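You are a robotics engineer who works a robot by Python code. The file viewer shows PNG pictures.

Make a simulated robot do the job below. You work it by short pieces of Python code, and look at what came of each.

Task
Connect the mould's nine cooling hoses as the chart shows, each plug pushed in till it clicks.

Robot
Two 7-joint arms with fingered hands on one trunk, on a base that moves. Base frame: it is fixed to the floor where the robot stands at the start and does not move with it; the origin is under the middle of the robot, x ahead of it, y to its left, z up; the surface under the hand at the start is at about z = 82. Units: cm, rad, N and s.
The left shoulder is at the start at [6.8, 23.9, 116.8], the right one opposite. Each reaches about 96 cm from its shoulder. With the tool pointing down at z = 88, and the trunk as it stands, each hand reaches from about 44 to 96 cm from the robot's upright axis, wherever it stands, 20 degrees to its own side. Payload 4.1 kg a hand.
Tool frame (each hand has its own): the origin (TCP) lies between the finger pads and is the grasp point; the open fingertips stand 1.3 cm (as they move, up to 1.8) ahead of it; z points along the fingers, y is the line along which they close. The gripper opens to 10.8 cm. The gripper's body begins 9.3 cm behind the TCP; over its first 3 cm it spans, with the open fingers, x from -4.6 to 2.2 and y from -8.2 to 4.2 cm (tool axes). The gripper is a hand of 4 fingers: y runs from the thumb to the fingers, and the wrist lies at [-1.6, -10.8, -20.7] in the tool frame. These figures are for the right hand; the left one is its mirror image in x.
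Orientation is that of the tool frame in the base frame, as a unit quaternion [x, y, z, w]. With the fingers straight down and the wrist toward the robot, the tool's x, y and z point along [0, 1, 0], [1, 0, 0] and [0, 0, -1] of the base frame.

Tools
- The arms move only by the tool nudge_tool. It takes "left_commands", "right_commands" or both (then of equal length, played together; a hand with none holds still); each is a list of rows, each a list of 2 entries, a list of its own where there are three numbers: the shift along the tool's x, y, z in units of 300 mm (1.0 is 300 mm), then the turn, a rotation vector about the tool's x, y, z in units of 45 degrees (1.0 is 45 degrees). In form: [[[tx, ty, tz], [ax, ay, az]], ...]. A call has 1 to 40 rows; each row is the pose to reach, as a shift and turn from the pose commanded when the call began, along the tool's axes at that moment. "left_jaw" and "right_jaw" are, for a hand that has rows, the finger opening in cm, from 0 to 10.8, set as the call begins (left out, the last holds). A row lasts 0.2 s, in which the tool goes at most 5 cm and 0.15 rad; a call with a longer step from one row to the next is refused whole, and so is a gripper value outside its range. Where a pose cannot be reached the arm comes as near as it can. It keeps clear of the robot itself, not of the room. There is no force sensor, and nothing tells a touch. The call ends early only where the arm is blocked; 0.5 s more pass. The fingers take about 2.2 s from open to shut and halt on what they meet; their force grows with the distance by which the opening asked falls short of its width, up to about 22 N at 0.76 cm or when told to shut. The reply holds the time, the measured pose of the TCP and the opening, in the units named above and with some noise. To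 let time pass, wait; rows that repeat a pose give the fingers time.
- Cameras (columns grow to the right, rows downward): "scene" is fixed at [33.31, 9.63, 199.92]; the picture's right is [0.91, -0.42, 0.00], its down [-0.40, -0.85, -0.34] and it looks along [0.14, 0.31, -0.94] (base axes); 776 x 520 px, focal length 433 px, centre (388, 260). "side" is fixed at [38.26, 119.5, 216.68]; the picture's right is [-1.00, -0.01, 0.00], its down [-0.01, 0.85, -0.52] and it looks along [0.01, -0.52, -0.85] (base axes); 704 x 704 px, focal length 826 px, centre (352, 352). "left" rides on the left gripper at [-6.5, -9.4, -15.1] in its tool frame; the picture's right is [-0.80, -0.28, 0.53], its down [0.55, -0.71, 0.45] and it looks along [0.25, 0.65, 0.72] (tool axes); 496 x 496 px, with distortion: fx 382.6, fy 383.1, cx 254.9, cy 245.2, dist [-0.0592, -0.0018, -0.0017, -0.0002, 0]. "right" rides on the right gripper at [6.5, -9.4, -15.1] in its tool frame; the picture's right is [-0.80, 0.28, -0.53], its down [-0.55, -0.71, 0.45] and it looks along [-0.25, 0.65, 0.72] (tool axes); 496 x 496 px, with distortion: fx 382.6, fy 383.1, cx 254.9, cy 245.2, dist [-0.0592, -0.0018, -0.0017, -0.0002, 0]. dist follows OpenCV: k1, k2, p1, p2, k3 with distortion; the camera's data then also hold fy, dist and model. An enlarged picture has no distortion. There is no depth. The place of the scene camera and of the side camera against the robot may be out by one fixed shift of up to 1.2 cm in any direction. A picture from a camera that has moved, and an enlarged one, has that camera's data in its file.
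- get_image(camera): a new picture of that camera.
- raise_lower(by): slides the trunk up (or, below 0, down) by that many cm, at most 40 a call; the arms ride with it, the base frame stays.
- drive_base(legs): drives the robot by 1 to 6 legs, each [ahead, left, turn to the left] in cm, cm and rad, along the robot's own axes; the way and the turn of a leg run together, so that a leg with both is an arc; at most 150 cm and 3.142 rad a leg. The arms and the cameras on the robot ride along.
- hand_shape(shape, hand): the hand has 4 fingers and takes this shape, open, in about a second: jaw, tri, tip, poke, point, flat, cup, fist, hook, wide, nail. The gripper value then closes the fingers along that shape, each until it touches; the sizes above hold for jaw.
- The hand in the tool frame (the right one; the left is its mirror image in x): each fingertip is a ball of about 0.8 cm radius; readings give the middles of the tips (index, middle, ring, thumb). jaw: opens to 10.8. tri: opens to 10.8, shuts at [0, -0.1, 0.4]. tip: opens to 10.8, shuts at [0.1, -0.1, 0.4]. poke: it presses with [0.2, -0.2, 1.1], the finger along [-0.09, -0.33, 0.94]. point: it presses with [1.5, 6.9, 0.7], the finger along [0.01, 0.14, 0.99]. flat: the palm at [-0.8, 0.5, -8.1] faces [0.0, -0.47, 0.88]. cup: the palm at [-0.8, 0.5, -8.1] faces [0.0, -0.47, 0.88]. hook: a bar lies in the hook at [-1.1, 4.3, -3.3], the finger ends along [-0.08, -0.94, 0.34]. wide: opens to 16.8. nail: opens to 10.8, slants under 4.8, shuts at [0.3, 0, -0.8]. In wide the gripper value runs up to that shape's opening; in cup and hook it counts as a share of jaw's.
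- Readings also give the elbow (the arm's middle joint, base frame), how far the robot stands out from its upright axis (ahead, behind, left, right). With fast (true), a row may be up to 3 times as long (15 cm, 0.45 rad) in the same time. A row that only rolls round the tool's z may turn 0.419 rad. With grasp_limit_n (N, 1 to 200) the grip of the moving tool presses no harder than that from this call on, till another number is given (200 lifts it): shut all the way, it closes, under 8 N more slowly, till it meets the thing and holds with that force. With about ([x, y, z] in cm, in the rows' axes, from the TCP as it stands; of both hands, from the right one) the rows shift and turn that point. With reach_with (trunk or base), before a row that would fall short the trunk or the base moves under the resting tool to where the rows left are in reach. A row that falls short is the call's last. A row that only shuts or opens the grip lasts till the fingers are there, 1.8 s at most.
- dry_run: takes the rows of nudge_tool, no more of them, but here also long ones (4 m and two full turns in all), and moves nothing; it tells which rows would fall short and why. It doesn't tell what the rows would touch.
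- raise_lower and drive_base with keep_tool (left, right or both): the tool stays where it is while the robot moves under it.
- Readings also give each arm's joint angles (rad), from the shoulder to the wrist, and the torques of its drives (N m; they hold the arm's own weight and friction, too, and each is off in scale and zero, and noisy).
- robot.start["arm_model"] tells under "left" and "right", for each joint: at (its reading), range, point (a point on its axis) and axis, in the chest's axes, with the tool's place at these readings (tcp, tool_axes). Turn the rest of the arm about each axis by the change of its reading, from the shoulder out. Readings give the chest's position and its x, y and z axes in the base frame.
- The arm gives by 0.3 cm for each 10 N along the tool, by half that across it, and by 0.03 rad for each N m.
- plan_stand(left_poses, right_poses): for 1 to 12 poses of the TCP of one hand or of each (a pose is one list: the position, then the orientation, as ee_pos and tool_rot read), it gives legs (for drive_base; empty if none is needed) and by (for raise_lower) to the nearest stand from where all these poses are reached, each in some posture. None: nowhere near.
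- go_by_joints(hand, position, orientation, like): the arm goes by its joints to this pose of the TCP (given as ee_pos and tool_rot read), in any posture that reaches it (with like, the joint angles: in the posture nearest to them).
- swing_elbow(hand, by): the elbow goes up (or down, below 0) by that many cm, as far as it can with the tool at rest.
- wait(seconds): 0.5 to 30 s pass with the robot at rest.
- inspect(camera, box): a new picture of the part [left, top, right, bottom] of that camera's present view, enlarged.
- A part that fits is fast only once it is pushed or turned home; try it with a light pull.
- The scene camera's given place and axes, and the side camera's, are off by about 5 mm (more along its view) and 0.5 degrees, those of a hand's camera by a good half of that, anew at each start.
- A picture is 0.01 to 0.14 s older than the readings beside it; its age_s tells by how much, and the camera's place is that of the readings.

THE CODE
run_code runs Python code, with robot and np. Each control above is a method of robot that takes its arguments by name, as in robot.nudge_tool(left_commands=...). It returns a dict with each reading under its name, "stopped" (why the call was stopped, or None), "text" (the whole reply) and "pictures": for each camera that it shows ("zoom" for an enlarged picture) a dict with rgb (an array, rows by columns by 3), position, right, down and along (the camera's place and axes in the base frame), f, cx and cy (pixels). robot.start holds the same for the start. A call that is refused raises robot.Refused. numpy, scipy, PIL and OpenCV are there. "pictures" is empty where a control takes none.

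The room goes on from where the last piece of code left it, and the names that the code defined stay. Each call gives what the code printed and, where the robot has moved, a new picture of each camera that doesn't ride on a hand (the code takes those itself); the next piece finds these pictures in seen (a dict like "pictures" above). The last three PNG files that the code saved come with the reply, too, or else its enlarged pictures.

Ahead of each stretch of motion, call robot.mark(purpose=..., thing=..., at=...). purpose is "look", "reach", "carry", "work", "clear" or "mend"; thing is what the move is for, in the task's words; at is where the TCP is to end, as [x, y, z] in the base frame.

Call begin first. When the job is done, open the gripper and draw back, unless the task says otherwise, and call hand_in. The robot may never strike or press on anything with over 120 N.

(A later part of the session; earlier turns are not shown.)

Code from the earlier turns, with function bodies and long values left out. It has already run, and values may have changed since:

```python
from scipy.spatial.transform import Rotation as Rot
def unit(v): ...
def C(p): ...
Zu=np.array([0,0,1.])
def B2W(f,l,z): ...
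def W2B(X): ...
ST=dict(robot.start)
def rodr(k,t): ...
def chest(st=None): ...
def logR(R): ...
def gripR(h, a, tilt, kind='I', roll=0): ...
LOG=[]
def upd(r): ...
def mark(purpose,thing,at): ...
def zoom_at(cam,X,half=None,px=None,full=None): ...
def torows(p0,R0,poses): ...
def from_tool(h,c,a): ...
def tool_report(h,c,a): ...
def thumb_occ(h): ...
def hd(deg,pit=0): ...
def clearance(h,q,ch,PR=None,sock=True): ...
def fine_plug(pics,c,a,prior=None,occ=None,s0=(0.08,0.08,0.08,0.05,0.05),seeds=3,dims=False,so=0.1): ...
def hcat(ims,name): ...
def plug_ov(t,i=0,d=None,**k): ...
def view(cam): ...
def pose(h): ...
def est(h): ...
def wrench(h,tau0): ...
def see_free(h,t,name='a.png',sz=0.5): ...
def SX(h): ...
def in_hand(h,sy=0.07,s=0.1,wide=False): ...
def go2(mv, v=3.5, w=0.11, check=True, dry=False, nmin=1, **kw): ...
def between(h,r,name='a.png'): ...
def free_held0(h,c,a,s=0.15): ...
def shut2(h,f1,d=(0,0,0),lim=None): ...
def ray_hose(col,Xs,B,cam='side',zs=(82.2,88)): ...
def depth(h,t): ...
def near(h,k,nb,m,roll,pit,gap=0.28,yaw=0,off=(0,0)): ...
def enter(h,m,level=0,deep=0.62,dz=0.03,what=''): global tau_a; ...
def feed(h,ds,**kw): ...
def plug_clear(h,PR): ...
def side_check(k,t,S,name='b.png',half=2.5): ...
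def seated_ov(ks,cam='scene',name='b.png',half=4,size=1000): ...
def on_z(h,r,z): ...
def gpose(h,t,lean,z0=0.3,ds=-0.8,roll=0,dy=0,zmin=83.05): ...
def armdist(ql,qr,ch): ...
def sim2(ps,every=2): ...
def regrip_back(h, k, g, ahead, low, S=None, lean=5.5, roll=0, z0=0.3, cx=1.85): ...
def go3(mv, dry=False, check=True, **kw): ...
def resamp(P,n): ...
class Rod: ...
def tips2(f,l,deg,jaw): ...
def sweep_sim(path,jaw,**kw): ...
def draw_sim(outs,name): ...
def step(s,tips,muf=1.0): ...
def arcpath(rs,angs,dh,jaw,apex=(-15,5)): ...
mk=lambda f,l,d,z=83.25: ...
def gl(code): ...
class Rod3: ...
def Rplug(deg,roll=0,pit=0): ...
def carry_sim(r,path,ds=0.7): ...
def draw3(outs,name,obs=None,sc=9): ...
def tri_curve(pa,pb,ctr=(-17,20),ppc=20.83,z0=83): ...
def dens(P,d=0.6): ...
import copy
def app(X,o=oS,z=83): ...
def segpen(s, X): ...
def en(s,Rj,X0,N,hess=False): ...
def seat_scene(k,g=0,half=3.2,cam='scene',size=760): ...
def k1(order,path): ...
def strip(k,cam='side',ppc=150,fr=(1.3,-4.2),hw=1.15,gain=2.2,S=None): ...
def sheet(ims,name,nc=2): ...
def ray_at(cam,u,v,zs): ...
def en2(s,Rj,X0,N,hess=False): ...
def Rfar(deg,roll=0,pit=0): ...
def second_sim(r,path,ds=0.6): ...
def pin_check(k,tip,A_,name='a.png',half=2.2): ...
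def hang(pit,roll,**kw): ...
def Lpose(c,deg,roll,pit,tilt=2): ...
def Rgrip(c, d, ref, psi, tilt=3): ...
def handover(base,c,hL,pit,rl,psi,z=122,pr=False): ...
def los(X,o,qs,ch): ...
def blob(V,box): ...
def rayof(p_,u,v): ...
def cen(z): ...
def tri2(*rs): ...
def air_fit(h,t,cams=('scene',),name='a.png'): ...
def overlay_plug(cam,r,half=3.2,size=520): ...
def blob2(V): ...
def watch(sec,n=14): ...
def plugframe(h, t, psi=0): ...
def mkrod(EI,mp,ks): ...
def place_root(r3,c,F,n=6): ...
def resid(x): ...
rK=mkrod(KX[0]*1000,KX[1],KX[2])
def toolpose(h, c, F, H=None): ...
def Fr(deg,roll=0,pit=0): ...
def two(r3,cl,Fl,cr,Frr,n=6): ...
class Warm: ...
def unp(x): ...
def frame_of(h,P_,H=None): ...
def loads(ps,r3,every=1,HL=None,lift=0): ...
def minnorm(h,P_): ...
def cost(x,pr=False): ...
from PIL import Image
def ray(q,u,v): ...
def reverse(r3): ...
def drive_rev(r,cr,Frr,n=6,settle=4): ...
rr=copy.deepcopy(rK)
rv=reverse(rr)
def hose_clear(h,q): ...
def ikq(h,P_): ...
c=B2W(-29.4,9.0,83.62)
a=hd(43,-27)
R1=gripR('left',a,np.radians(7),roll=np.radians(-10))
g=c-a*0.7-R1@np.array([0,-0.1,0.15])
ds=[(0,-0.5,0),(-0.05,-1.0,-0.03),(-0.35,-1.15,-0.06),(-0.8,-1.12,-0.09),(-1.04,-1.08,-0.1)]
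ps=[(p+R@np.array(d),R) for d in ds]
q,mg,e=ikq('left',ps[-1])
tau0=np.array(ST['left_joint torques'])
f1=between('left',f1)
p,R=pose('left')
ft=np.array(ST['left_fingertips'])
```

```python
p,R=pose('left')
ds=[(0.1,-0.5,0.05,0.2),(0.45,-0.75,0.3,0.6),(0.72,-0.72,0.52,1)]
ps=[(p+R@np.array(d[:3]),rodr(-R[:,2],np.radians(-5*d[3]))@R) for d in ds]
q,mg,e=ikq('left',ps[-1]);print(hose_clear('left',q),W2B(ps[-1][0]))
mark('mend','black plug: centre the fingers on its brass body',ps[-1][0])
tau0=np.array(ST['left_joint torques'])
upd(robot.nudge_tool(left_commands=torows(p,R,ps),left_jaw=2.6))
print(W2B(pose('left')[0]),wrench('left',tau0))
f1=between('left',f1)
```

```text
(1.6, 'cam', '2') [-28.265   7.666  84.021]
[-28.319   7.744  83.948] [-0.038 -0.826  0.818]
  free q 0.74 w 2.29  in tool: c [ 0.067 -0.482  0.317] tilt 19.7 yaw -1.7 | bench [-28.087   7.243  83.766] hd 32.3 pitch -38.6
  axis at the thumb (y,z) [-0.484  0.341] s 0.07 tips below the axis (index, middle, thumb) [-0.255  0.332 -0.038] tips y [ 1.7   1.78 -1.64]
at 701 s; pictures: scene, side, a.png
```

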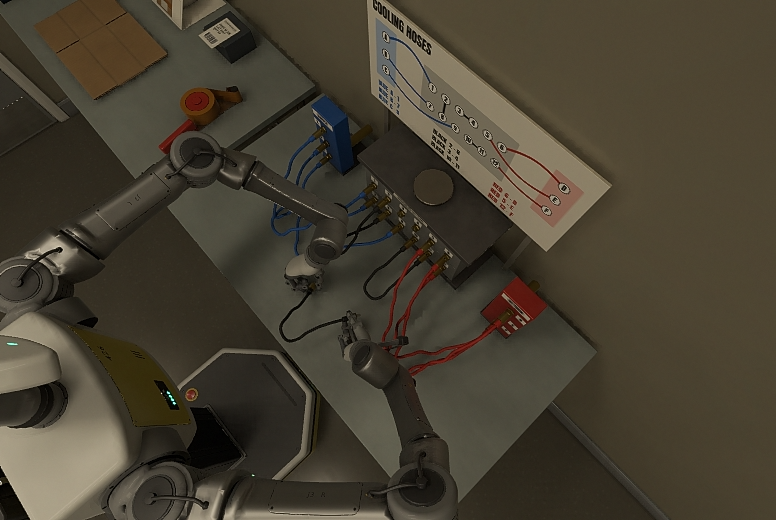

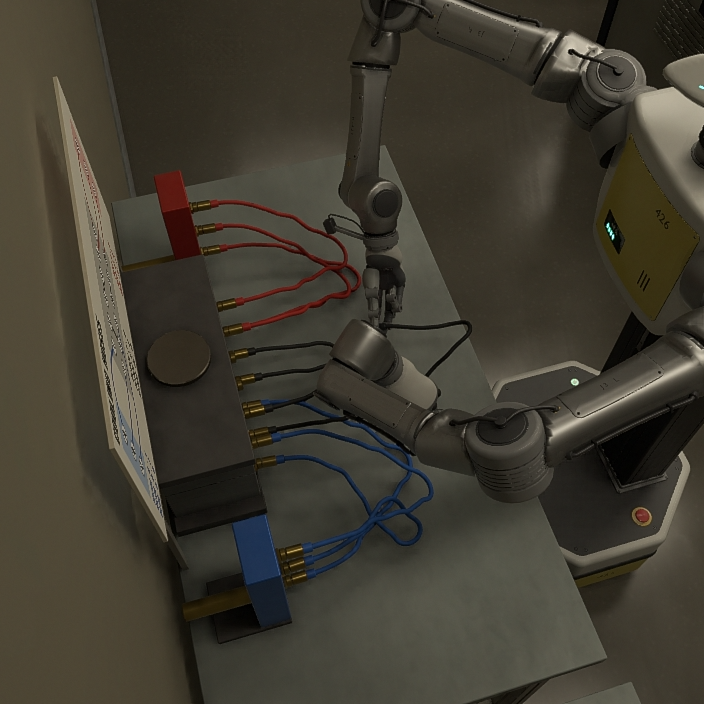

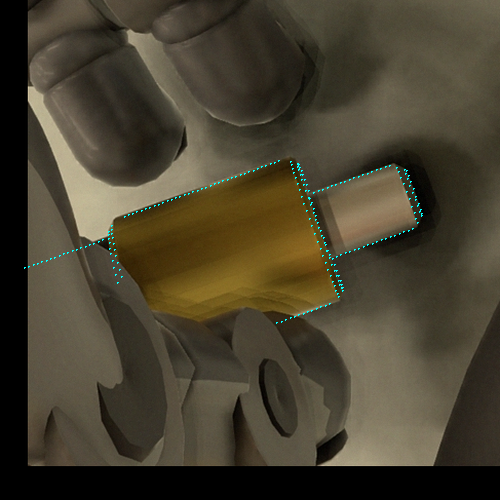

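```python
p,R=pose('left');at=f1['H'][1]
ds=[np.array([0,-0.05,0]),np.array([0,-0.1,0])-at*0.15,np.array([0,-0.1,0.03])-at*0.55,np.array([0,-0.1,0.06])-at*0.8]
ps=[(p+R@d,R) for d in ds]
mark('mend','black plug: centre the fingers on its brass body',ps[-1][0])
upd(robot.nudge_tool(left_commands=torows(p,R,ps),left_jaw=3.4))
print(W2B(pose('left')[0]))
f1=between('left',f1)
```

```text
[-28.757   7.356  84.337]
  free q 0.74 w 3.39  in tool: c [-0.466 -0.941  0.755] tilt 18.9 yaw -5.3 | bench [-27.886   6.687  83.653] hd 28.3 pitch -36.8
  axis at the thumb (y,z) [-0.895  0.596] s -0.49 tips below the axis (index, middle, thumb) [-0.474  0.127 -0.247] tips y [ 2.69  2.51 -2.56]
at 703 s; pictures: scene, side, a.png
```

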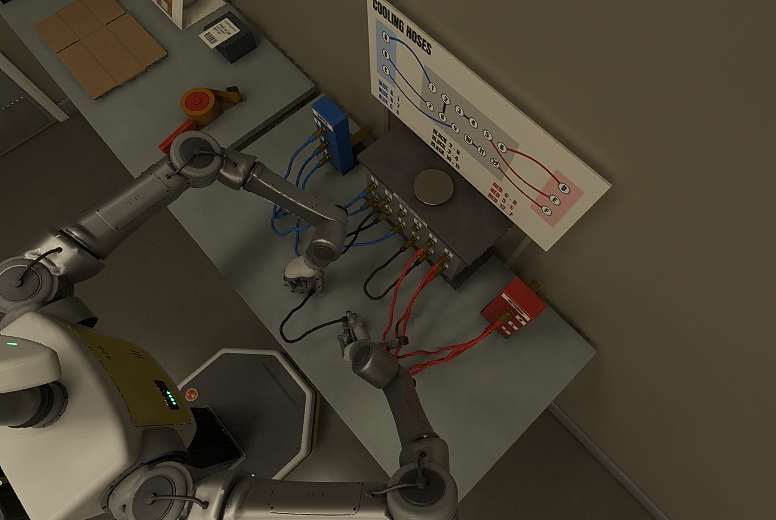

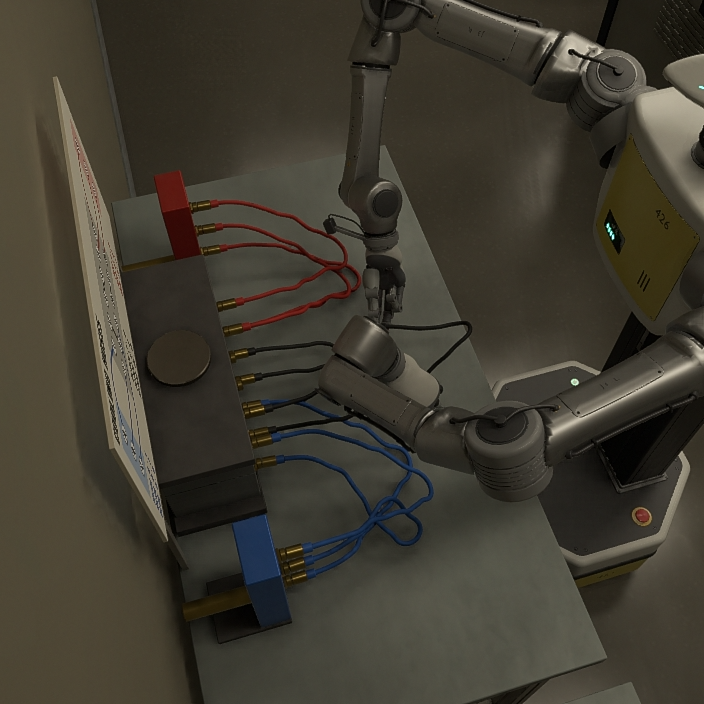

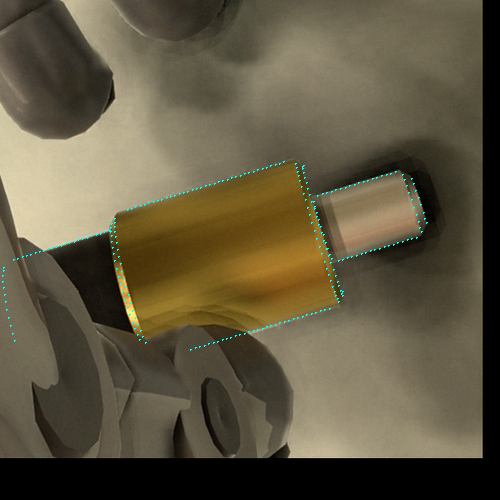

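```python
mark('mend','black plug: shut the fingers on its brass body',pose('left')[0])
t=shut2('left',f1,d=(0.28,0,0.3));print(frame_of('left',pose('left')))
```

```text
shut: force [0.2 0.5 1.5] [[-0.88, 1.12, 0.36], [0.94, -0.25, -0.06], [2.72, -0.56, -6.94], [-0.31, 0.33, -0.21]]
  t 706.0 held q 0.35 K 0.02 w 0.41  in tool: c [0.631 0.052 0.009] tilt -9.3 yaw -10.7 | bench [-29.588   6.605  84.439] hd 30.5 pitch -8.5
  tips below the axis [ 0.599 -0.12  -0.065]
(array([-28.544,   7.157,  83.588]), array([[ 0.706, -0.596,  0.382],
       [ 0.378,  0.773,  0.509],
       [-0.599, -0.215,  0.771]]))
at 706 s; pictures: scene, side, a.png
```

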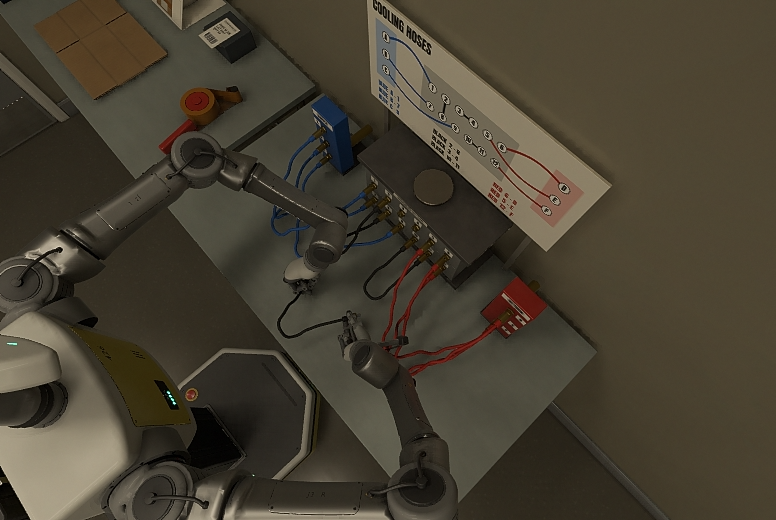

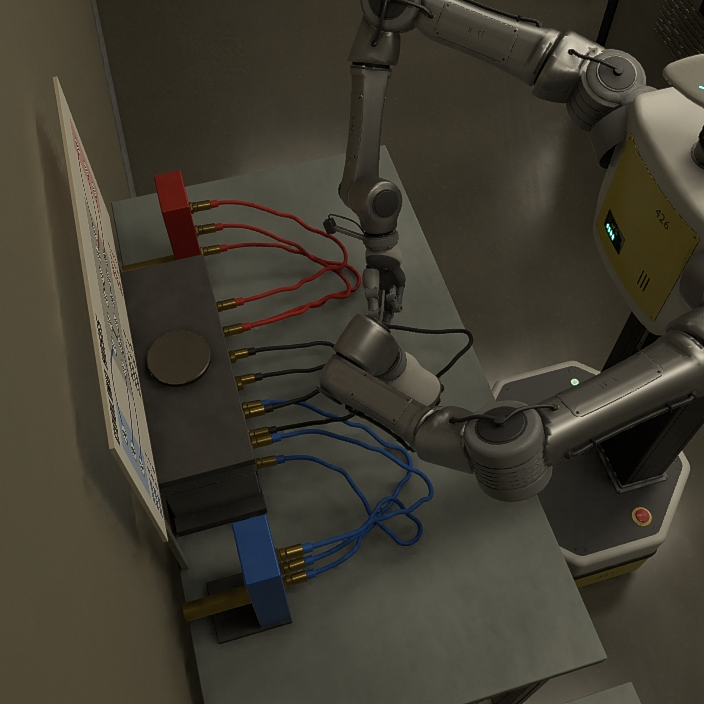

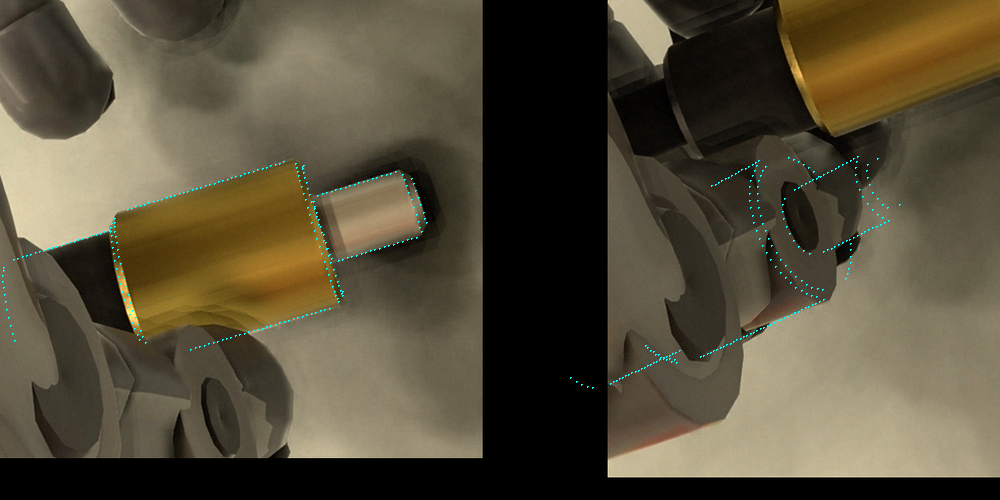

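```python
full=view('left');Image.fromarray(np.clip(full['rgb']*1.5,0,255).astype(np.uint8)).resize((992,992),Image.LANCZOS).save('b.png')
p,R=pose('left')
z=zoom_at('scene',p,half=7);Image.fromarray(np.clip(z['rgb']*1.5,0,255).astype(np.uint8)).save('c.png')
print(ST['left_fingertips'],ST['left_gripper_width'])
```

```text
[[-0.88, 1.12, 0.36], [0.94, -0.25, -0.06], [2.72, -0.56, -6.94], [-0.31, 0.33, -0.21]] 0.41
at 706 s; pictures: b.png, c.png
```

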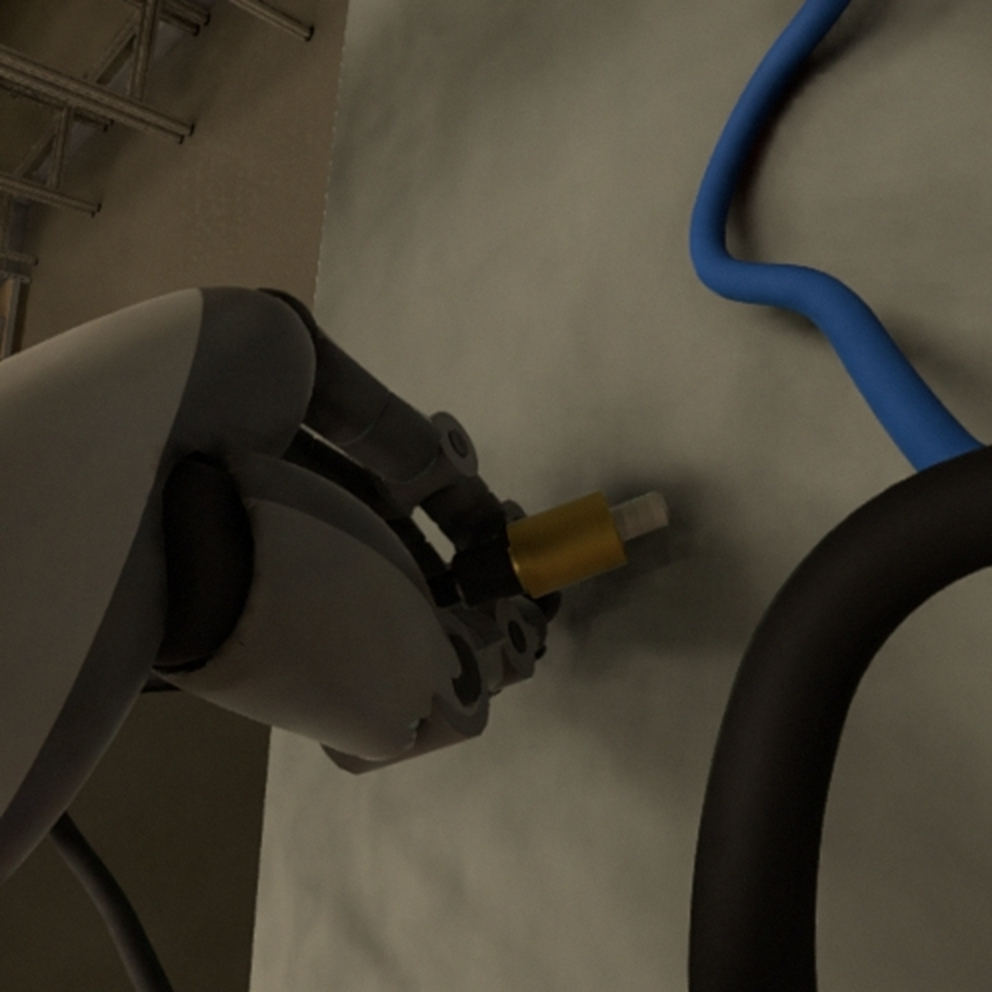

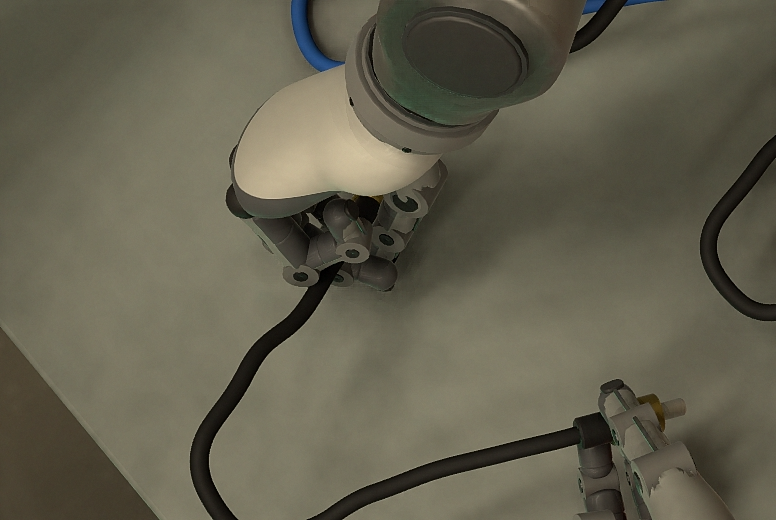

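```python
tR=in_hand('right');cr,Frr=frame_of('right',pose('right'));print(cr,Rot.from_matrix(Frr).as_euler('ZYX',degrees=True))
for ks in(1,1.2,1.5):
    for dr in(0,15):
        r_=copy.deepcopy(rv);r_.K=r_.K*ks;r_.mu=0.15
        c_,e_,X=drive_rev(r_,cr,Frr@Fr(0,dr,0),settle=25);print(ks,dr,c_.round(1),e_.round(0),'apex',X[np.argmin(X[:,0])].round(1))
X0=copy.deepcopy(rK);X0.p=np.zeros(3);X0.R=np.eye(3);Xr,Rs=X0.fk(X0.Q);print('rest',Xr[-1].round(1),np.degrees(np.arctan2(Rs[-1][1,0],Rs[-1][0,0])))
```

```text
t 706.0 held q 0.81 K 0.26 w 0.88  in tool: c [ 0.683 -0.205  0.202] tilt 2.7 yaw -1.6 | bench [-26.149  -7.295  88.336] hd -23.8 pitch -14.8
[-26.149  -7.295  88.336] [-23.816  14.787  67.541]
1 0 [-27.    6.3  83.6] [ 15. -27.  19.] apex [-42.1   0.   89.2]
1 15 [-26.7   5.3  83.8] [ 11. -31.  29.] apex [-41.8   0.4  89.6]
1.2 0 [-26.6   5.   83.8] [  9. -32.  23.] apex [-41.8   0.4  90.2]
1.2 15 [-26.4   3.7  83.9] [  4. -37.  34.] apex [-41.5   0.7  90.8]
1.5 0 [-26.4   3.9  83.9] [  4. -36.  27.] apex [-41.5   0.7  91.1]
1.5 15 [-26.4   2.3  84.1] [ -2. -41.  39.] apex [-41.1   0.8  91.8]
rest [ 3.3 12.7  0. ] 148.26447444992272
at 706 s; pictures: 1911_zoom.png
```

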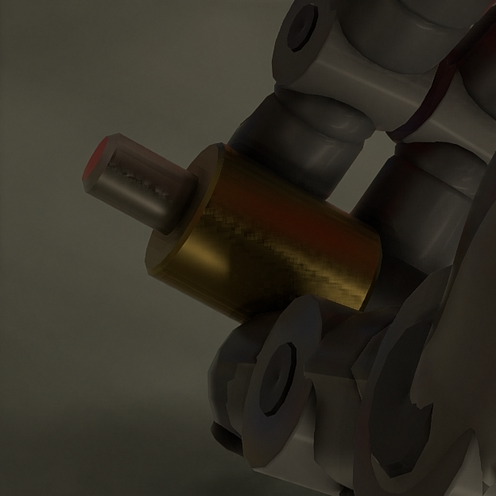

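```python
print([(round(L['time_s']),L['right_gripper_width']) for L in LOG[-16:] if 'right_gripper_width' in L]);depth('right',tR)
rK.K=rK.K*1.25;rv=reverse(rr);rv.K=rv.K*1.25;rv.mu=0.3;drive_rev(rv,cr,Frr,settle=15)
import itertools,time
t0=time.time();res=[]
for dg,roll,pit,z in itertools.product((-40,-22,0),(30,50,68),(-10,0,12),(86,)):
    r_=copy.deepcopy(rv);c_,e_,X=drive_rev(r_,[-30,-7.2,z],Fr(dg,roll,pit),n=6,settle=6)
    P_=toolpose('right',(-30,-7.2,z),Fr(dg,roll,pit));q,mg,e=ikq('right',P_)
    print((dg,roll,pit,z),'->',c_.round(1),e_.round(0),'N',r_.N[-2:].round(0),'| q',q.round(1),'mg %.2f e %.2f'%(mg,e),clearance('right',q,chest())['hand'][1],hose_clear('right',q)[0])
print(time.time()-t0)
```

```text
[(678, 2.72), (678, 2.72), (679, 2.72), (679, 2.72), (680, 2.72), (682, 2.72), (684, 2.72), (686, 1.02), (690, 0.81), (692, 0.77), (697, 0.77), (698, 0.77), (700, 0.96), (703, 0.94), (703, 0.94), (706, 0.88)]
  tips below the axis [0.189 0.277 0.092] [[0.87, 1.04, 0.4], [-1.0, 0.9, 0.4], [-0.04, -1.76, 0.26]]
(-40, 30, -10, 86) -> [-27.1   6.8  83.1] [  3. -12.   3.] N [ 0. 31.] | q [ 2.   0.6 -2.5  1.9 -0.8  0.5 -0. ] mg 0.03 e 0.01 4.1 9.4
(-40, 30, 0, 86) -> [-26.8   6.8  82.8] [ 4. -1. -4.] N [ 0. 30.] | q [ 2.   0.5 -2.5  1.9 -1.1  0.5  0.4] mg 0.03 e 0.00 4.2 9.6
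(-40, 30, 12, 86) -> [-26.6   6.9  82.8] [ 4. -1.  3.] N [ 7. 26.] | q [ 2.1  0.3 -2.5  2.  -1.4  0.5  0.9] mg 0.03 e 0.02 3.8 10.2
(-40, 50, -10, 86) -> [-27.    6.7  83.2] [  3. -15.  14.] N [ 0. 26.] | q [ 2.   0.7 -2.5  2.1 -0.9 -0.  -0. ] mg 0.03 e 0.40 6.3 12.1
(-40, 50, 0, 86) -> [-26.9   6.8  82.9] [ 4. -5.  7.] N [ 0. 26.] | q [ 1.9  0.7 -2.5  2.4  0.1 -0.5 -1.1] mg 0.03 e 0.42 6.3 12.4
(-40, 50, 12, 86) -> [-26.9   6.9  82.9] [ 5. -3. 11.] N [ 0. 28.] | q [ 1.8  0.7 -2.5  2.4  0.4 -0.9 -1.4] mg 0.03 e 0.00 1.8 9.5
(-40, 68, -10, 86) -> [-27.    6.6  83.4] [  3. -19.  24.] N [ 0. 22.] | q [ 1.7  0.9 -2.5  2.2 -0.5 -0.4 -0.8] mg 0.03 e 0.10 2.0 9.9
(-40, 68, 0, 86) -> [-27.1   6.8  83. ] [ 4. -8. 18.] N [ 0. 22.] | q [ 1.6  0.9 -2.5  2.3 -0.3 -0.7 -1.1] mg 0.03 e 0.02 0.6 9.8
(-40, 68, 12, 86) -> [-27.2   6.8  83. ] [ 6. -7. 22.] N [ 0. 24.] | q [ 1.6  0.8 -2.5  2.4 -0.2 -1.  -1.3] mg 0.03 e 0.00 0.1 9.4
(-22, 30, -10, 86) -> [-29.5   5.5  83.1] [ 10. -11.   1.] N [ 0. 29.] | q [ 2.   0.6 -2.5  1.9 -0.9  0.6 -0.3] mg 0.03 e 0.01 4.1 7.6
(-22, 30, 0, 86) -> [-29.3   5.9  82.8] [12. -1. -3.] N [ 1. 30.] | q [ 2.   0.5 -2.5  1.9 -1.2  0.5  0.2] mg 0.03 e 0.00 4.2 8.3
(-22, 30, 12, 86) -> [-29.1   5.9  82.8] [12. -0.  3.] N [11. 22.] | q [ 2.3 -0.  -2.5  2.1 -1.4  0.   0.8] mg 0.03 e 0.65 3.9 18.8
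(-22, 50, -10, 86) -> [-29.6   5.3  83.2] [ 10. -15.  13.] N [ 0. 24.] | q [ 1.9  0.8 -2.5  2.  -0.9  0.2 -0.4] mg 0.03 e 0.05 3.0 7.3
(-22, 50, 0, 86) -> [-29.6   5.8  82.9] [12. -5.  8.] N [ 0. 26.] | q [ 2.1  0.6 -2.5  2.2 -0.9 -0.2 -0.4] mg 0.03 e 0.78 9.4 13.1
(-22, 50, 12, 86) -> [-29.5   5.9  82.8] [13. -2. 10.] N [ 0. 28.] | q [ 1.8  0.8 -2.5  2.4  0.2 -0.8 -1.7] mg 0.03 e 0.04 2.2 8.1
(-22, 68, -10, 86) -> [-29.7   4.9  83.4] [  9. -19.  25.] N [ 0. 20.] | q [ 1.6  1.1 -2.4  2.  -0.9  0.  -0.8] mg 0.18 e 0.00 0.8 6.9
(-22, 68, 0, 86) -> [-29.8   5.4  83.1] [12. -9. 19.] N [ 0. 21.] | q [ 1.7  0.9 -2.5  2.1 -0.7 -0.3 -1. ] mg 0.03 e 0.18 2.6 7.4
(-22, 68, 12, 86) -> [-29.8   5.6  83. ] [13. -6. 22.] N [ 0. 23.] | q [ 1.6  1.  -2.5  2.3 -0.4 -0.6 -1.5] mg 0.03 e 0.02 0.3 7.3
(0, 30, -10, 86) -> [-33.1   3.5  83.1] [ 24. -11.   1.] N [ 0. 29.] | q [ 2.   0.6 -2.5  1.8 -1.   0.6 -0.6] mg 0.03 e 0.00 4.1 5.9
(0, 30, 0, 86) -> [-33.    3.8  82.8] [26. -1. -3.] N [ 0. 30.] | q [ 2.   0.5 -2.5  1.9 -1.3  0.5 -0.2] mg 0.03 e 0.01 4.2 6.4
(0, 30, 12, 86) -> [-32.8   4.   82.8] [26.  0.  1.] N [19. 17.] | q [ 2.4  0.  -2.5  2.3 -0.9 -0.3 -0.3] mg 0.03 e 1.16 7.7 23.8
(0, 50, -10, 86) -> [-33.2   3.3  83.3] [ 24. -16.  14.] N [ 0. 24.] | q [ 1.8  0.9 -2.4  1.9 -0.9  0.5 -0.8] mg 0.16 e 0.00 2.6 3.9
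(0, 50, 0, 86) -> [-33.3   3.7  82.9] [26. -6. 10.] N [ 0. 26.] | q [ 1.9  0.8 -2.5  2.  -1.2  0.2 -0.5] mg 0.03 e 0.05 2.6 4.8
(0, 50, 12, 86) -> [-33.1   3.8  82.8] [27. -2. 11.] N [ 0. 27.] | q [ 1.9  0.8 -2.5  2.3 -0.2 -0.4 -1.6] mg 0.03 e 0.62 8.8 10.6
(0, 68, -10, 86) -> [-33.2   2.8  83.4] [ 23. -21.  27.] N [ 0. 19.] | q [ 1.4  1.1 -2.1  1.9 -0.8  0.5 -1.2] mg 0.37 e 0.00 0.8 3.2
(0, 68, 0, 86) -> [-33.5   3.4  83.1] [ 27. -10.  22.] N [ 0. 21.] | q [ 1.5  1.1 -2.2  1.9 -1.   0.2 -1.1] mg 0.35 e 0.00 0.4 3.4
(0, 68, 12, 86) -> [-33.3   3.6  83. ] [28. -7. 24.] N [ 0. 23.] | q [ 1.6  1.  -2.5  2.  -1.1 -0.2 -1. ] mg 0.05 e 0.00 0.1 3.6
2.100507974624634
at 706 s; pictures: none, as the robot has not moved
```

```python
q=C(full);d=ray(q,568/2,545/2);p,R=pose('left');best=None
for zt in(-0.8,-1.4):
    c0=q['position']+d*(((p+R[:,2]*zt)-q['position'])@R[:,2])/(d@R[:,2]);zz=zoom_at('left',c0,half=3.5)
    for tl in(5,20):
        a0=R@unit(np.array([-np.cos(np.radians(tl)),0,np.sin(np.radians(tl))]))
        f=fine_plug([zz],c0,a0,occ=thumb_occ('left'),seeds=3,s0=(.3,.3,.3,.1,.1))
        if best is None or f['q']>best['q']: best=f
print(best['q']);HC=tool_report('left',best['c'],best['a']);hcat([plug_ov(best,size=500,half=3.5)],'a.png')
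for f,l,z,dg,roll,pit in((-30,-5,87,0,62,0),(-30,-5,87,10,62,2),(-31,-4,86.8,15,58,3),(-31,-4,86.5,15,52,3),(-31,-4,86.5,22,52,5),(-32,-3,86.2,25,48,5),(-32,-3,86.8,20,60,8)):
    r_=copy.deepcopy(rv);c_,e_,X=drive_rev(r_,[f,l,z],Fr(dg,roll,pit),n=6,settle=10)
    P_=toolpose('right',(f,l,z),Fr(dg,roll,pit));q_,mg,e=ikq('right',P_);s=''
    for rl in(-5,-12):
        a=hd(e_[0],e_[1]);RL=gripR('left',a,np.radians(7),roll=np.radians(rl));ql_,mgl,el=ikq('left',(B2W(*c_)-a*0.7+Zu*0.3,RL));s+=f' {armdist(ql_,q_,chest())} mgL {mgl:.2f} {hose_clear("left",ql_)[0]}'
    print((f,l,z,dg,roll,pit),'->',c_.round(1),e_.round(0),'| q',q_.round(1),'mg %.2f'%mg,clearance('right',q_,chest())['hand'][1],hose_clear('right',q_),s)
```

```text
0.7979328290046379
  in tool: c [-2.88   0.633 -1.304] tilt 14.1 yaw -4.5 | bench [-27.242   9.585  84.355] hd 30.8 pitch -32.5
(-30, -5, 87, 0, 62, 0) -> [-33.3   5.3  83.2] [ 24. -12.  17.] | q [ 1.7  0.9 -2.4  2.  -1.   0.2 -0.9] mg 0.16 2.0 (4.7, 'hand', '5')  (3.6, 'fore', 'wrist') mgL 0.46 8.6 (6.4, 'wrist', 'wrist') mgL 0.53 8.4
(-30, -5, 87, 10, 62, 2) -> [-34.9   4.5  83.1] [ 34. -11.  16.] | q [ 1.6  1.  -2.3  1.9 -1.   0.3 -1.1] mg 0.30 1.9 (3.5, 'hand', '5')  (4.0, 'wrist', 'wrist') mgL 0.50 9.0 (6.7, 'wrist', 'wrist') mgL 0.54 9.4
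(-31, -4, 86.8, 15, 58, 3) -> [-36.4   4.9  83. ] [38. -8. 14.] | q [ 1.7  0.9 -2.3  1.9 -1.1  0.3 -1. ] mg 0.22 2.1 (4.7, 'hand', '5')  (2.3, 'wrist', 'wrist') mgL 0.52 9.9 (4.8, 'wrist', 'wrist') mgL 0.54 10.6
(-31, -4, 86.5, 15, 52, 3) -> [-36.2   4.9  83. ] [37. -6. 10.] | q [ 1.8  0.8 -2.5  2.  -1.1  0.2 -0.9] mg 0.07 2.4 (5.3, 'hand', '5')  (0.4, 'wrist', 'wrist') mgL 0.52 10.5 (2.5, 'wrist', 'wrist') mgL 0.54 11.2
(-31, -4, 86.5, 22, 52, 5) -> [-37.2   4.2  82.9] [44. -4. 10.] | q [ 1.8  0.8 -2.4  1.9 -1.2  0.3 -1. ] mg 0.14 2.3 (4.8, 'hand', '5')  (0.5, 'wrist', 'wrist') mgL 0.53 11.1 (2.1, 'wrist', 'wrist') mgL 0.55 12.1
(-32, -3, 86.2, 25, 48, 5) -> [-38.3   4.7  82.8] [45. -2.  8.] | q [ 1.9  0.7 -2.5  2.  -1.2  0.2 -0.9] mg 0.04 2.4 (6.3, 'hand', '5')  (0.3, 'wrist', 'j7') mgL 0.53 11.8 (0.3, 'wrist', 'wrist') mgL 0.55 12.9
(-32, -3, 86.8, 20, 60, 8) -> [-38.1   5.4  82.9] [43. -4. 14.] | q [ 1.7  0.9 -2.3  2.  -1.2  0.2 -1.1] mg 0.23 1.7 (5.6, 'hand', '5')  (2.7, 'wrist', 'wrist') mgL 0.53 11.2 (4.8, 'wrist', 'wrist') mgL 0.55 12.3
at 706 s; pictures: a.png
```

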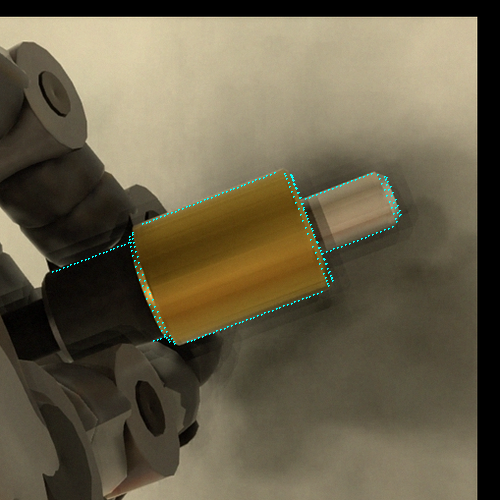

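```python
PRt=toolpose('right',(-32,-3,86.9),Fr(20,61,8))
RL=gripR('left',hd(43,-4),np.radians(6),roll=np.radians(-11))
ct=HC[0];pl=B2W(-38.0,5.4,85)-RL@ct;pl[2]=83.9+0.27
print(W2B(pl),W2B(pl+RL@ct))
p,R=pose('left');mid=((p+pl)/2+Zu*0.6,Rot.from_rotvec(0.55*logR(RL@R.T)).as_matrix()@R)
mvS={'left':([mid,(pl,RL)],None,0),'right':([PRt],None,0)}
ps=go2(mvS,dry=True,v=2.0,w=0.09);sim2(ps,2)
X=loads(ps,copy.deepcopy(rr),3,HL=HC)
```

```text
[-39.433   2.798  84.17 ] [-38.      5.4    85.424]
12 rows: every row is in reach
left fingertips at the last pose, as now bent (base frame): [[18.3, 41.8, 83.5], [18.4, 39.6, 84.1], [16.7, 38.3, 90.8], [18.6, 40.9, 84.1]]
right fingertips at the last pose, as now bent (base frame): [[28.3, 36.8, 85.7], [26.7, 35.8, 85.5], [28.1, 29.5, 89.9], [26.6, 37.1, 87.9]]
0  left [-29.5   6.8  84.3] e0.00 mg0.52 hand:('bench', 3.0) right [-27.1  -7.1  88.3] e0.00 mg0.34 hand:('bench', 3.3) (11.9, 'wrist', 'wrist')
2  left [-31.3   6.1  84.6] e0.00 mg0.55 hand:('bench', 3.4) right [-28.1  -6.4  88. ] e0.00 mg0.34 hand:('bench', 2.9) (10.4, 'wrist', 'wrist')
4  left [-33.3   5.2  84.8] e0.00 mg0.58 hand:('bench', 3.8) right [-29.2  -5.7  87.7] e0.00 mg0.33 hand:('bench', 2.5) (9.5, 'fore', 'wrist')
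6  left [-35.4   4.4  84.8] e0.00 mg0.61 hand:('bench', 3.9) right [-30.3  -4.9  87.4] e0.00 mg0.32 hand:('bench', 2.1) (7.9, 'wrist', 'wrist')
8  left [-37.4   3.6  84.6] e0.00 mg0.62 hand:('bench', 3.7) right [-31.4  -4.2  87.1] e0.00 mg0.30 hand:('bench', 1.9) (5.6, 'wrist', 'wrist')
10  left [-39.1   2.9  84.2] e0.00 mg0.63 hand:('bench', 3.5) right [-32.4  -3.6  86.8] e0.00 mg0.28 hand:('bench', 1.8) (3.3, 'wrist', 'wrist')
11  left [-39.4   2.8  84.2] e0.00 mg0.63 hand:('bench', 3.4) right [-32.6  -3.5  86.7] e0.00 mg0.27 hand:('bench', 1.7) (2.9, 'wrist', 'wrist')
0 L [-28.   9.  84.] [ 143. -227. -157.] R [-26.  -7.  88.] [-268. -254.  220.] F [-14.  -7.  66.] low 83.5 min f -42.0
3 L [-31.   8.  85.] [ 145. -245. -174.] R [-28.  -6.  88.] [-243. -193.  159.] F [-17.  -3.  61.] low 84.4 min f -45.0
6 L [-34.   7.  86.] [ 143. -266. -116.] R [-30.  -5.  87.] [-216. -144.  109.] F [-15.  -4.  56.] low 85.0 min f -48.0
9 L [-37.   6.  86.] [ 137. -283.   16.] R [-31.  -3.  87.] [-191. -116.   63.] F [-4. -4. 53.] low 83.9 min f -49.0
11 L [-38.   5.  85.] [ 134. -286.   73.] R [-32.  -3.  87.] [-183. -112.   47.] F [ 2. -3. 53.] low 83.4 min f -50.0
at 706 s; pictures: scene, side
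```

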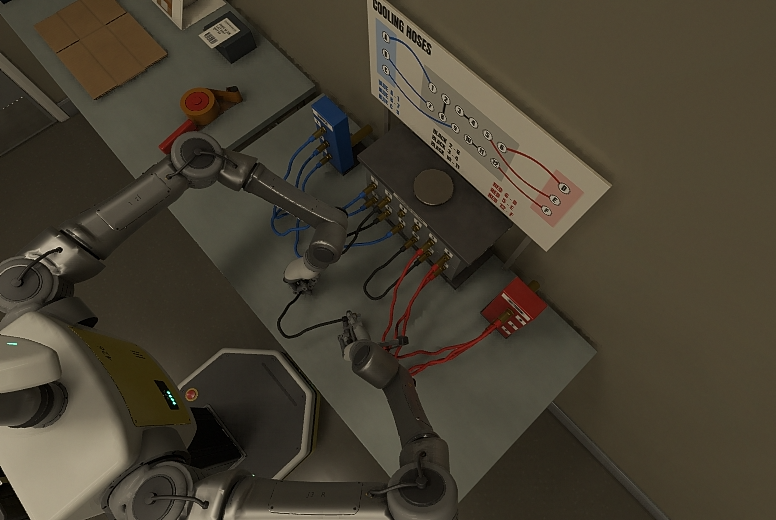

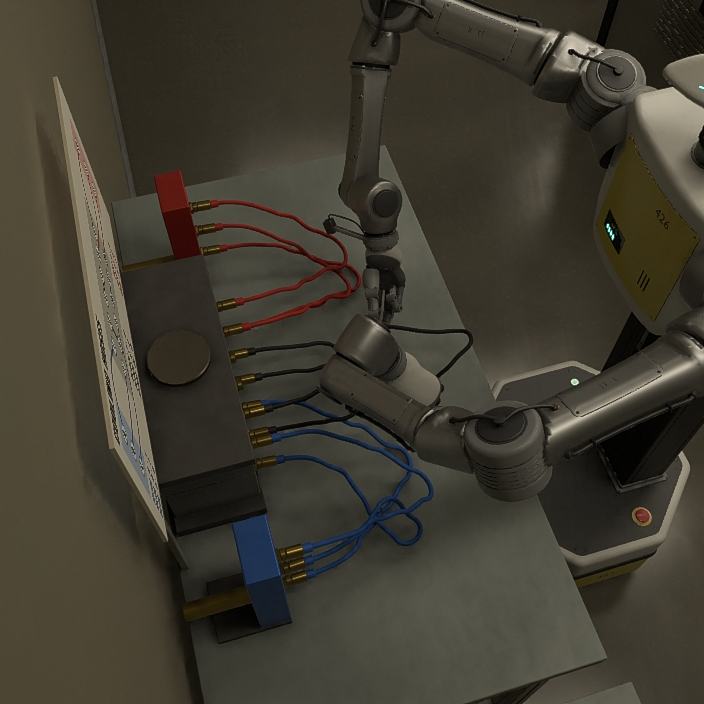

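```python
PRt=toolpose('right',(-30,-3.2,86.9),Fr(19,62,8))
RL=gripR('left',hd(43,-4),np.radians(6),roll=np.radians(-13))
pl=B2W(-35.8,6.5,85)-RL@HC[0];pl[2]=83.95
p,R=pose('left');mid=((p+pl)/2+Zu*0.6,Rot.from_rotvec(0.55*logR(RL@R.T)).as_matrix()@R)
mvS={'left':([mid,(pl,RL)],None,0),'right':([PRt],None,0)}
ql_=ikq('left',(pl,RL))[0];q_=ikq('right',PRt)[0];print(armdist(ql_,q_,chest()),hose_clear('right',q_),hose_clear('left',ql_))
mark('mend','black hose: relax it so that its left plug can lie flat',pl)
go2(mvS,v=2.0,w=0.1)
print(ST['left_joint angles'],ST['right_joint angles'],armdist(np.array(ST['left_joint angles']),np.array(ST['right_joint angles']),chest()))
full=view('left');Image.fromarray(np.clip(full['rgb']*1.5,0,255).astype(np.uint8)).resize((800,800),Image.LANCZOS).save('b.png')
c,a=from_tool('left',*HC);fc=free_held0('left',c,a);hcat([fc['ov']],'a.png')
```

```text
(5.1, 'wrist', 'wrist') (4.1, 'hand', '5') (12.1, 'cam', '2')
left n=11 at [-37.103   4.035  83.747] err [ 0.094  0.172 -0.203] rot [ 0.006 -0.004 -0.008] w 0.01
right n=11 at [-30.39   -3.55   86.705] err [ 0.175  0.095 -0.014] rot [-0.001 -0.    -0.004] w 0.87
[1.534, 0.337, -1.805, 1.651, -1.361, 1.365, 0.735] [1.583, 0.981, -2.232, 1.904, -1.087, 0.278, -1.21] (5.3, 'wrist', 'wrist')
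  free q 0.80 w 0.01  in tool: c [-2.988  0.706 -1.783] tilt 6.1 yaw -0.3 | bench [-35.751   6.847  85.442] hd 42.2 pitch -3.6
at 709 s; pictures: scene, side, b.png, a.png
```

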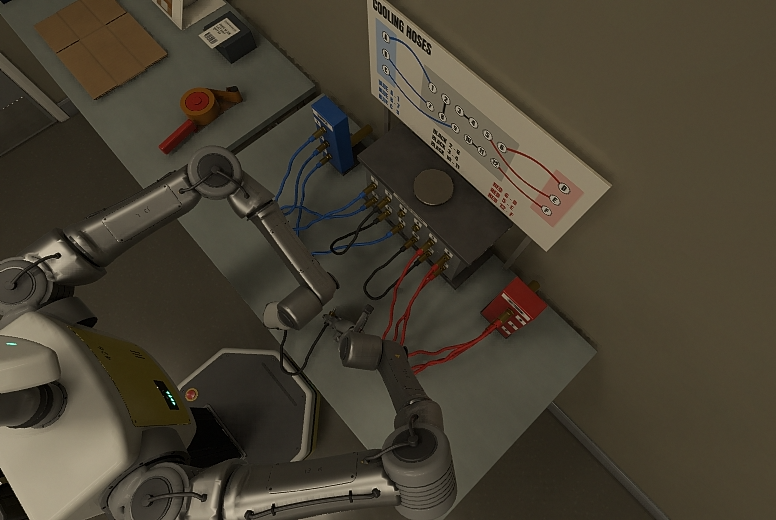

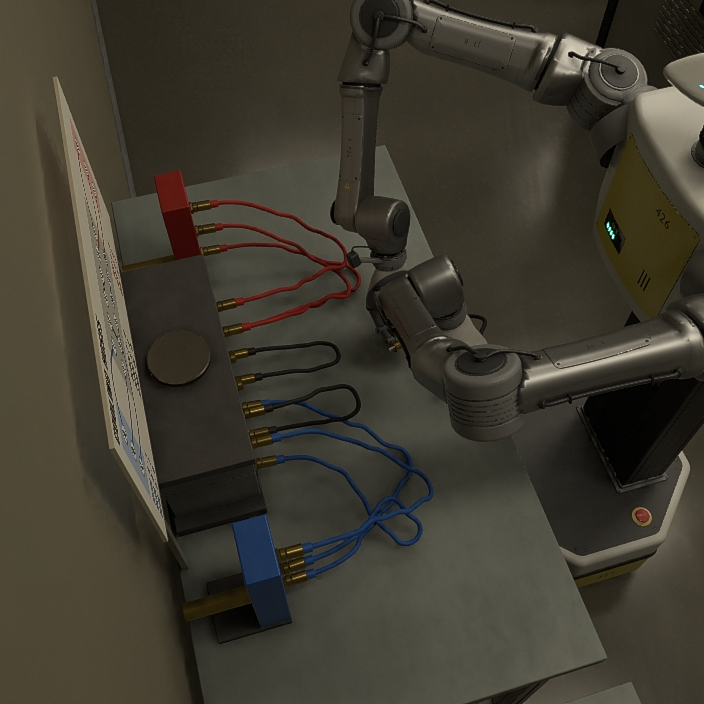

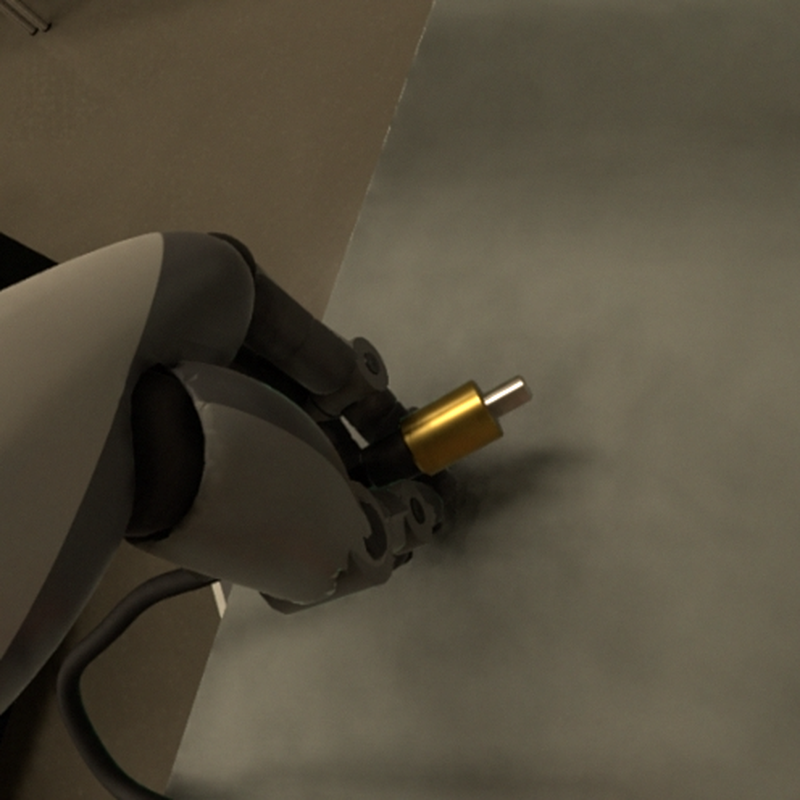

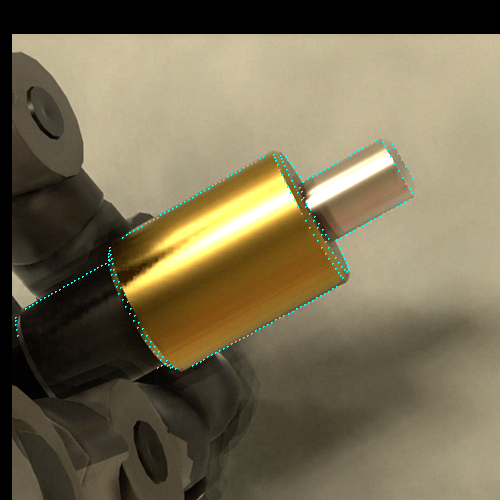

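```python
p,R=pose('left')
mark('mend','black plug: let it down onto the bench between the fingers',p+Zu*0.35)
ps=[(p+Zu*0.15,R),(p+Zu*0.35,R),(p+Zu*0.35,R),(p+Zu*0.35,R)]
upd(robot.nudge_tool(left_commands=torows(p,R,ps),left_jaw=4.2))
full=view('left');Image.fromarray(np.clip(full['rgb']*1.5,0,255).astype(np.uint8)).resize((800,800),Image.LANCZOS).save('b.png')
f1=see_free('left',dict(c=B2W(-35.75,6.6,82.95),a=hd(40,-6)));print(W2B(pose('left')[0]),ST['left_fingertips'])
```

```text
seen q 0.33:  in tool: c [-2.496  1.489  0.932] tilt 13.2 yaw -6.5 | bench [-36.07    6.532  82.844] hd 34.5 pitch -9.2
[-37.039   3.877  83.994] [[-1.03, 2.98, 0.41], [0.95, 2.81, 0.4], [2.76, -0.68, -6.13], [0.24, -2.73, 0.24]]
at 710 s; pictures: scene, side, b.png, a.png
```

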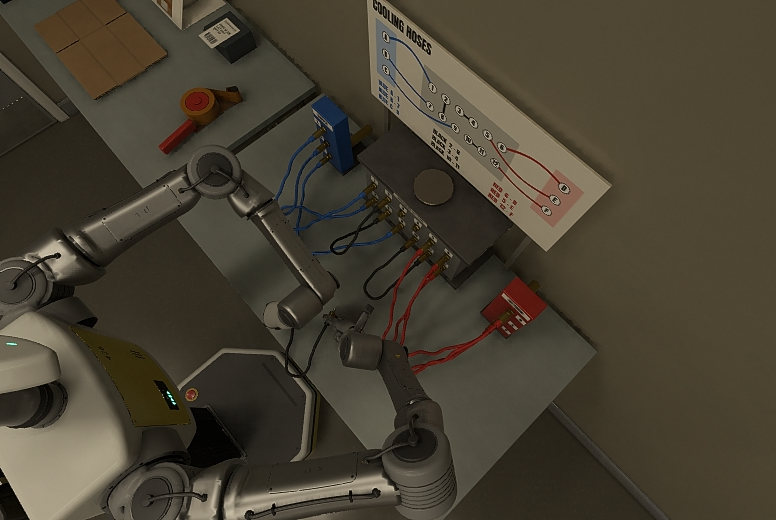

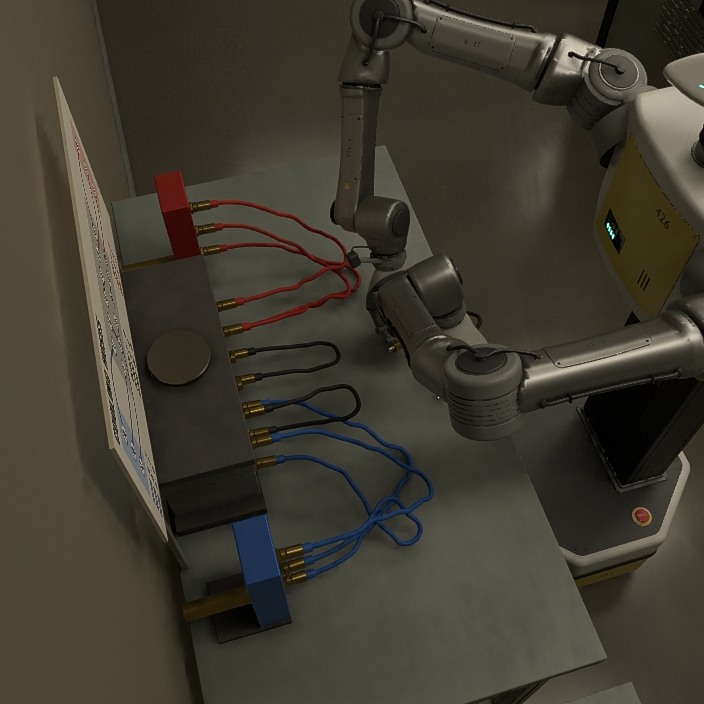

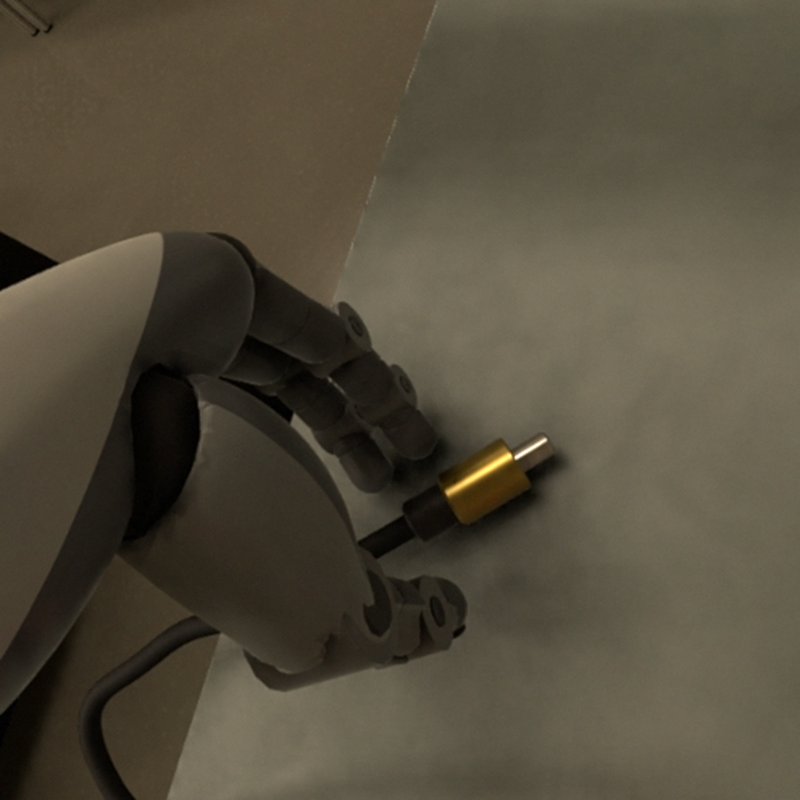

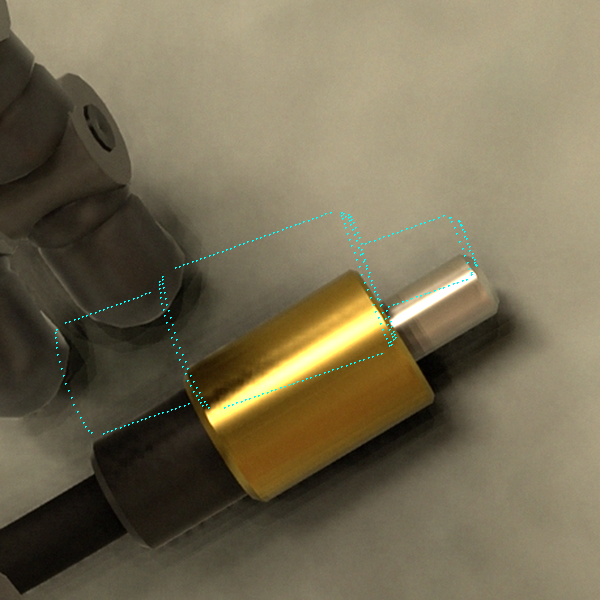

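```python
q=C(full);d=ray(q,485*496/800,482*496/800);c0=q['position']+d*(82.9-q['position'][2])/d[2];print(W2B(c0))
f1=see_free('left',dict(c=c0,a=hd(45,-3)))
p,R=pose('left');print(W2B(p+np.array(ST['left_fingertips'])@R.T).round(2))
```

```text
[-35.38    5.729  82.9  ]
  seen q 0.78:  in tool: c [-2.416  0.497  1.134] tilt 9.3 yaw 4.8 | bench [-35.426   5.748  82.867] hd 46.5 pitch -8.0
[[-38.22   6.64  82.96]
 [-39.53   5.15  82.94]
 [-39.69   2.32  90.01]
 [-35.34   1.75  84.37]]
at 710 s; pictures: a.png
```

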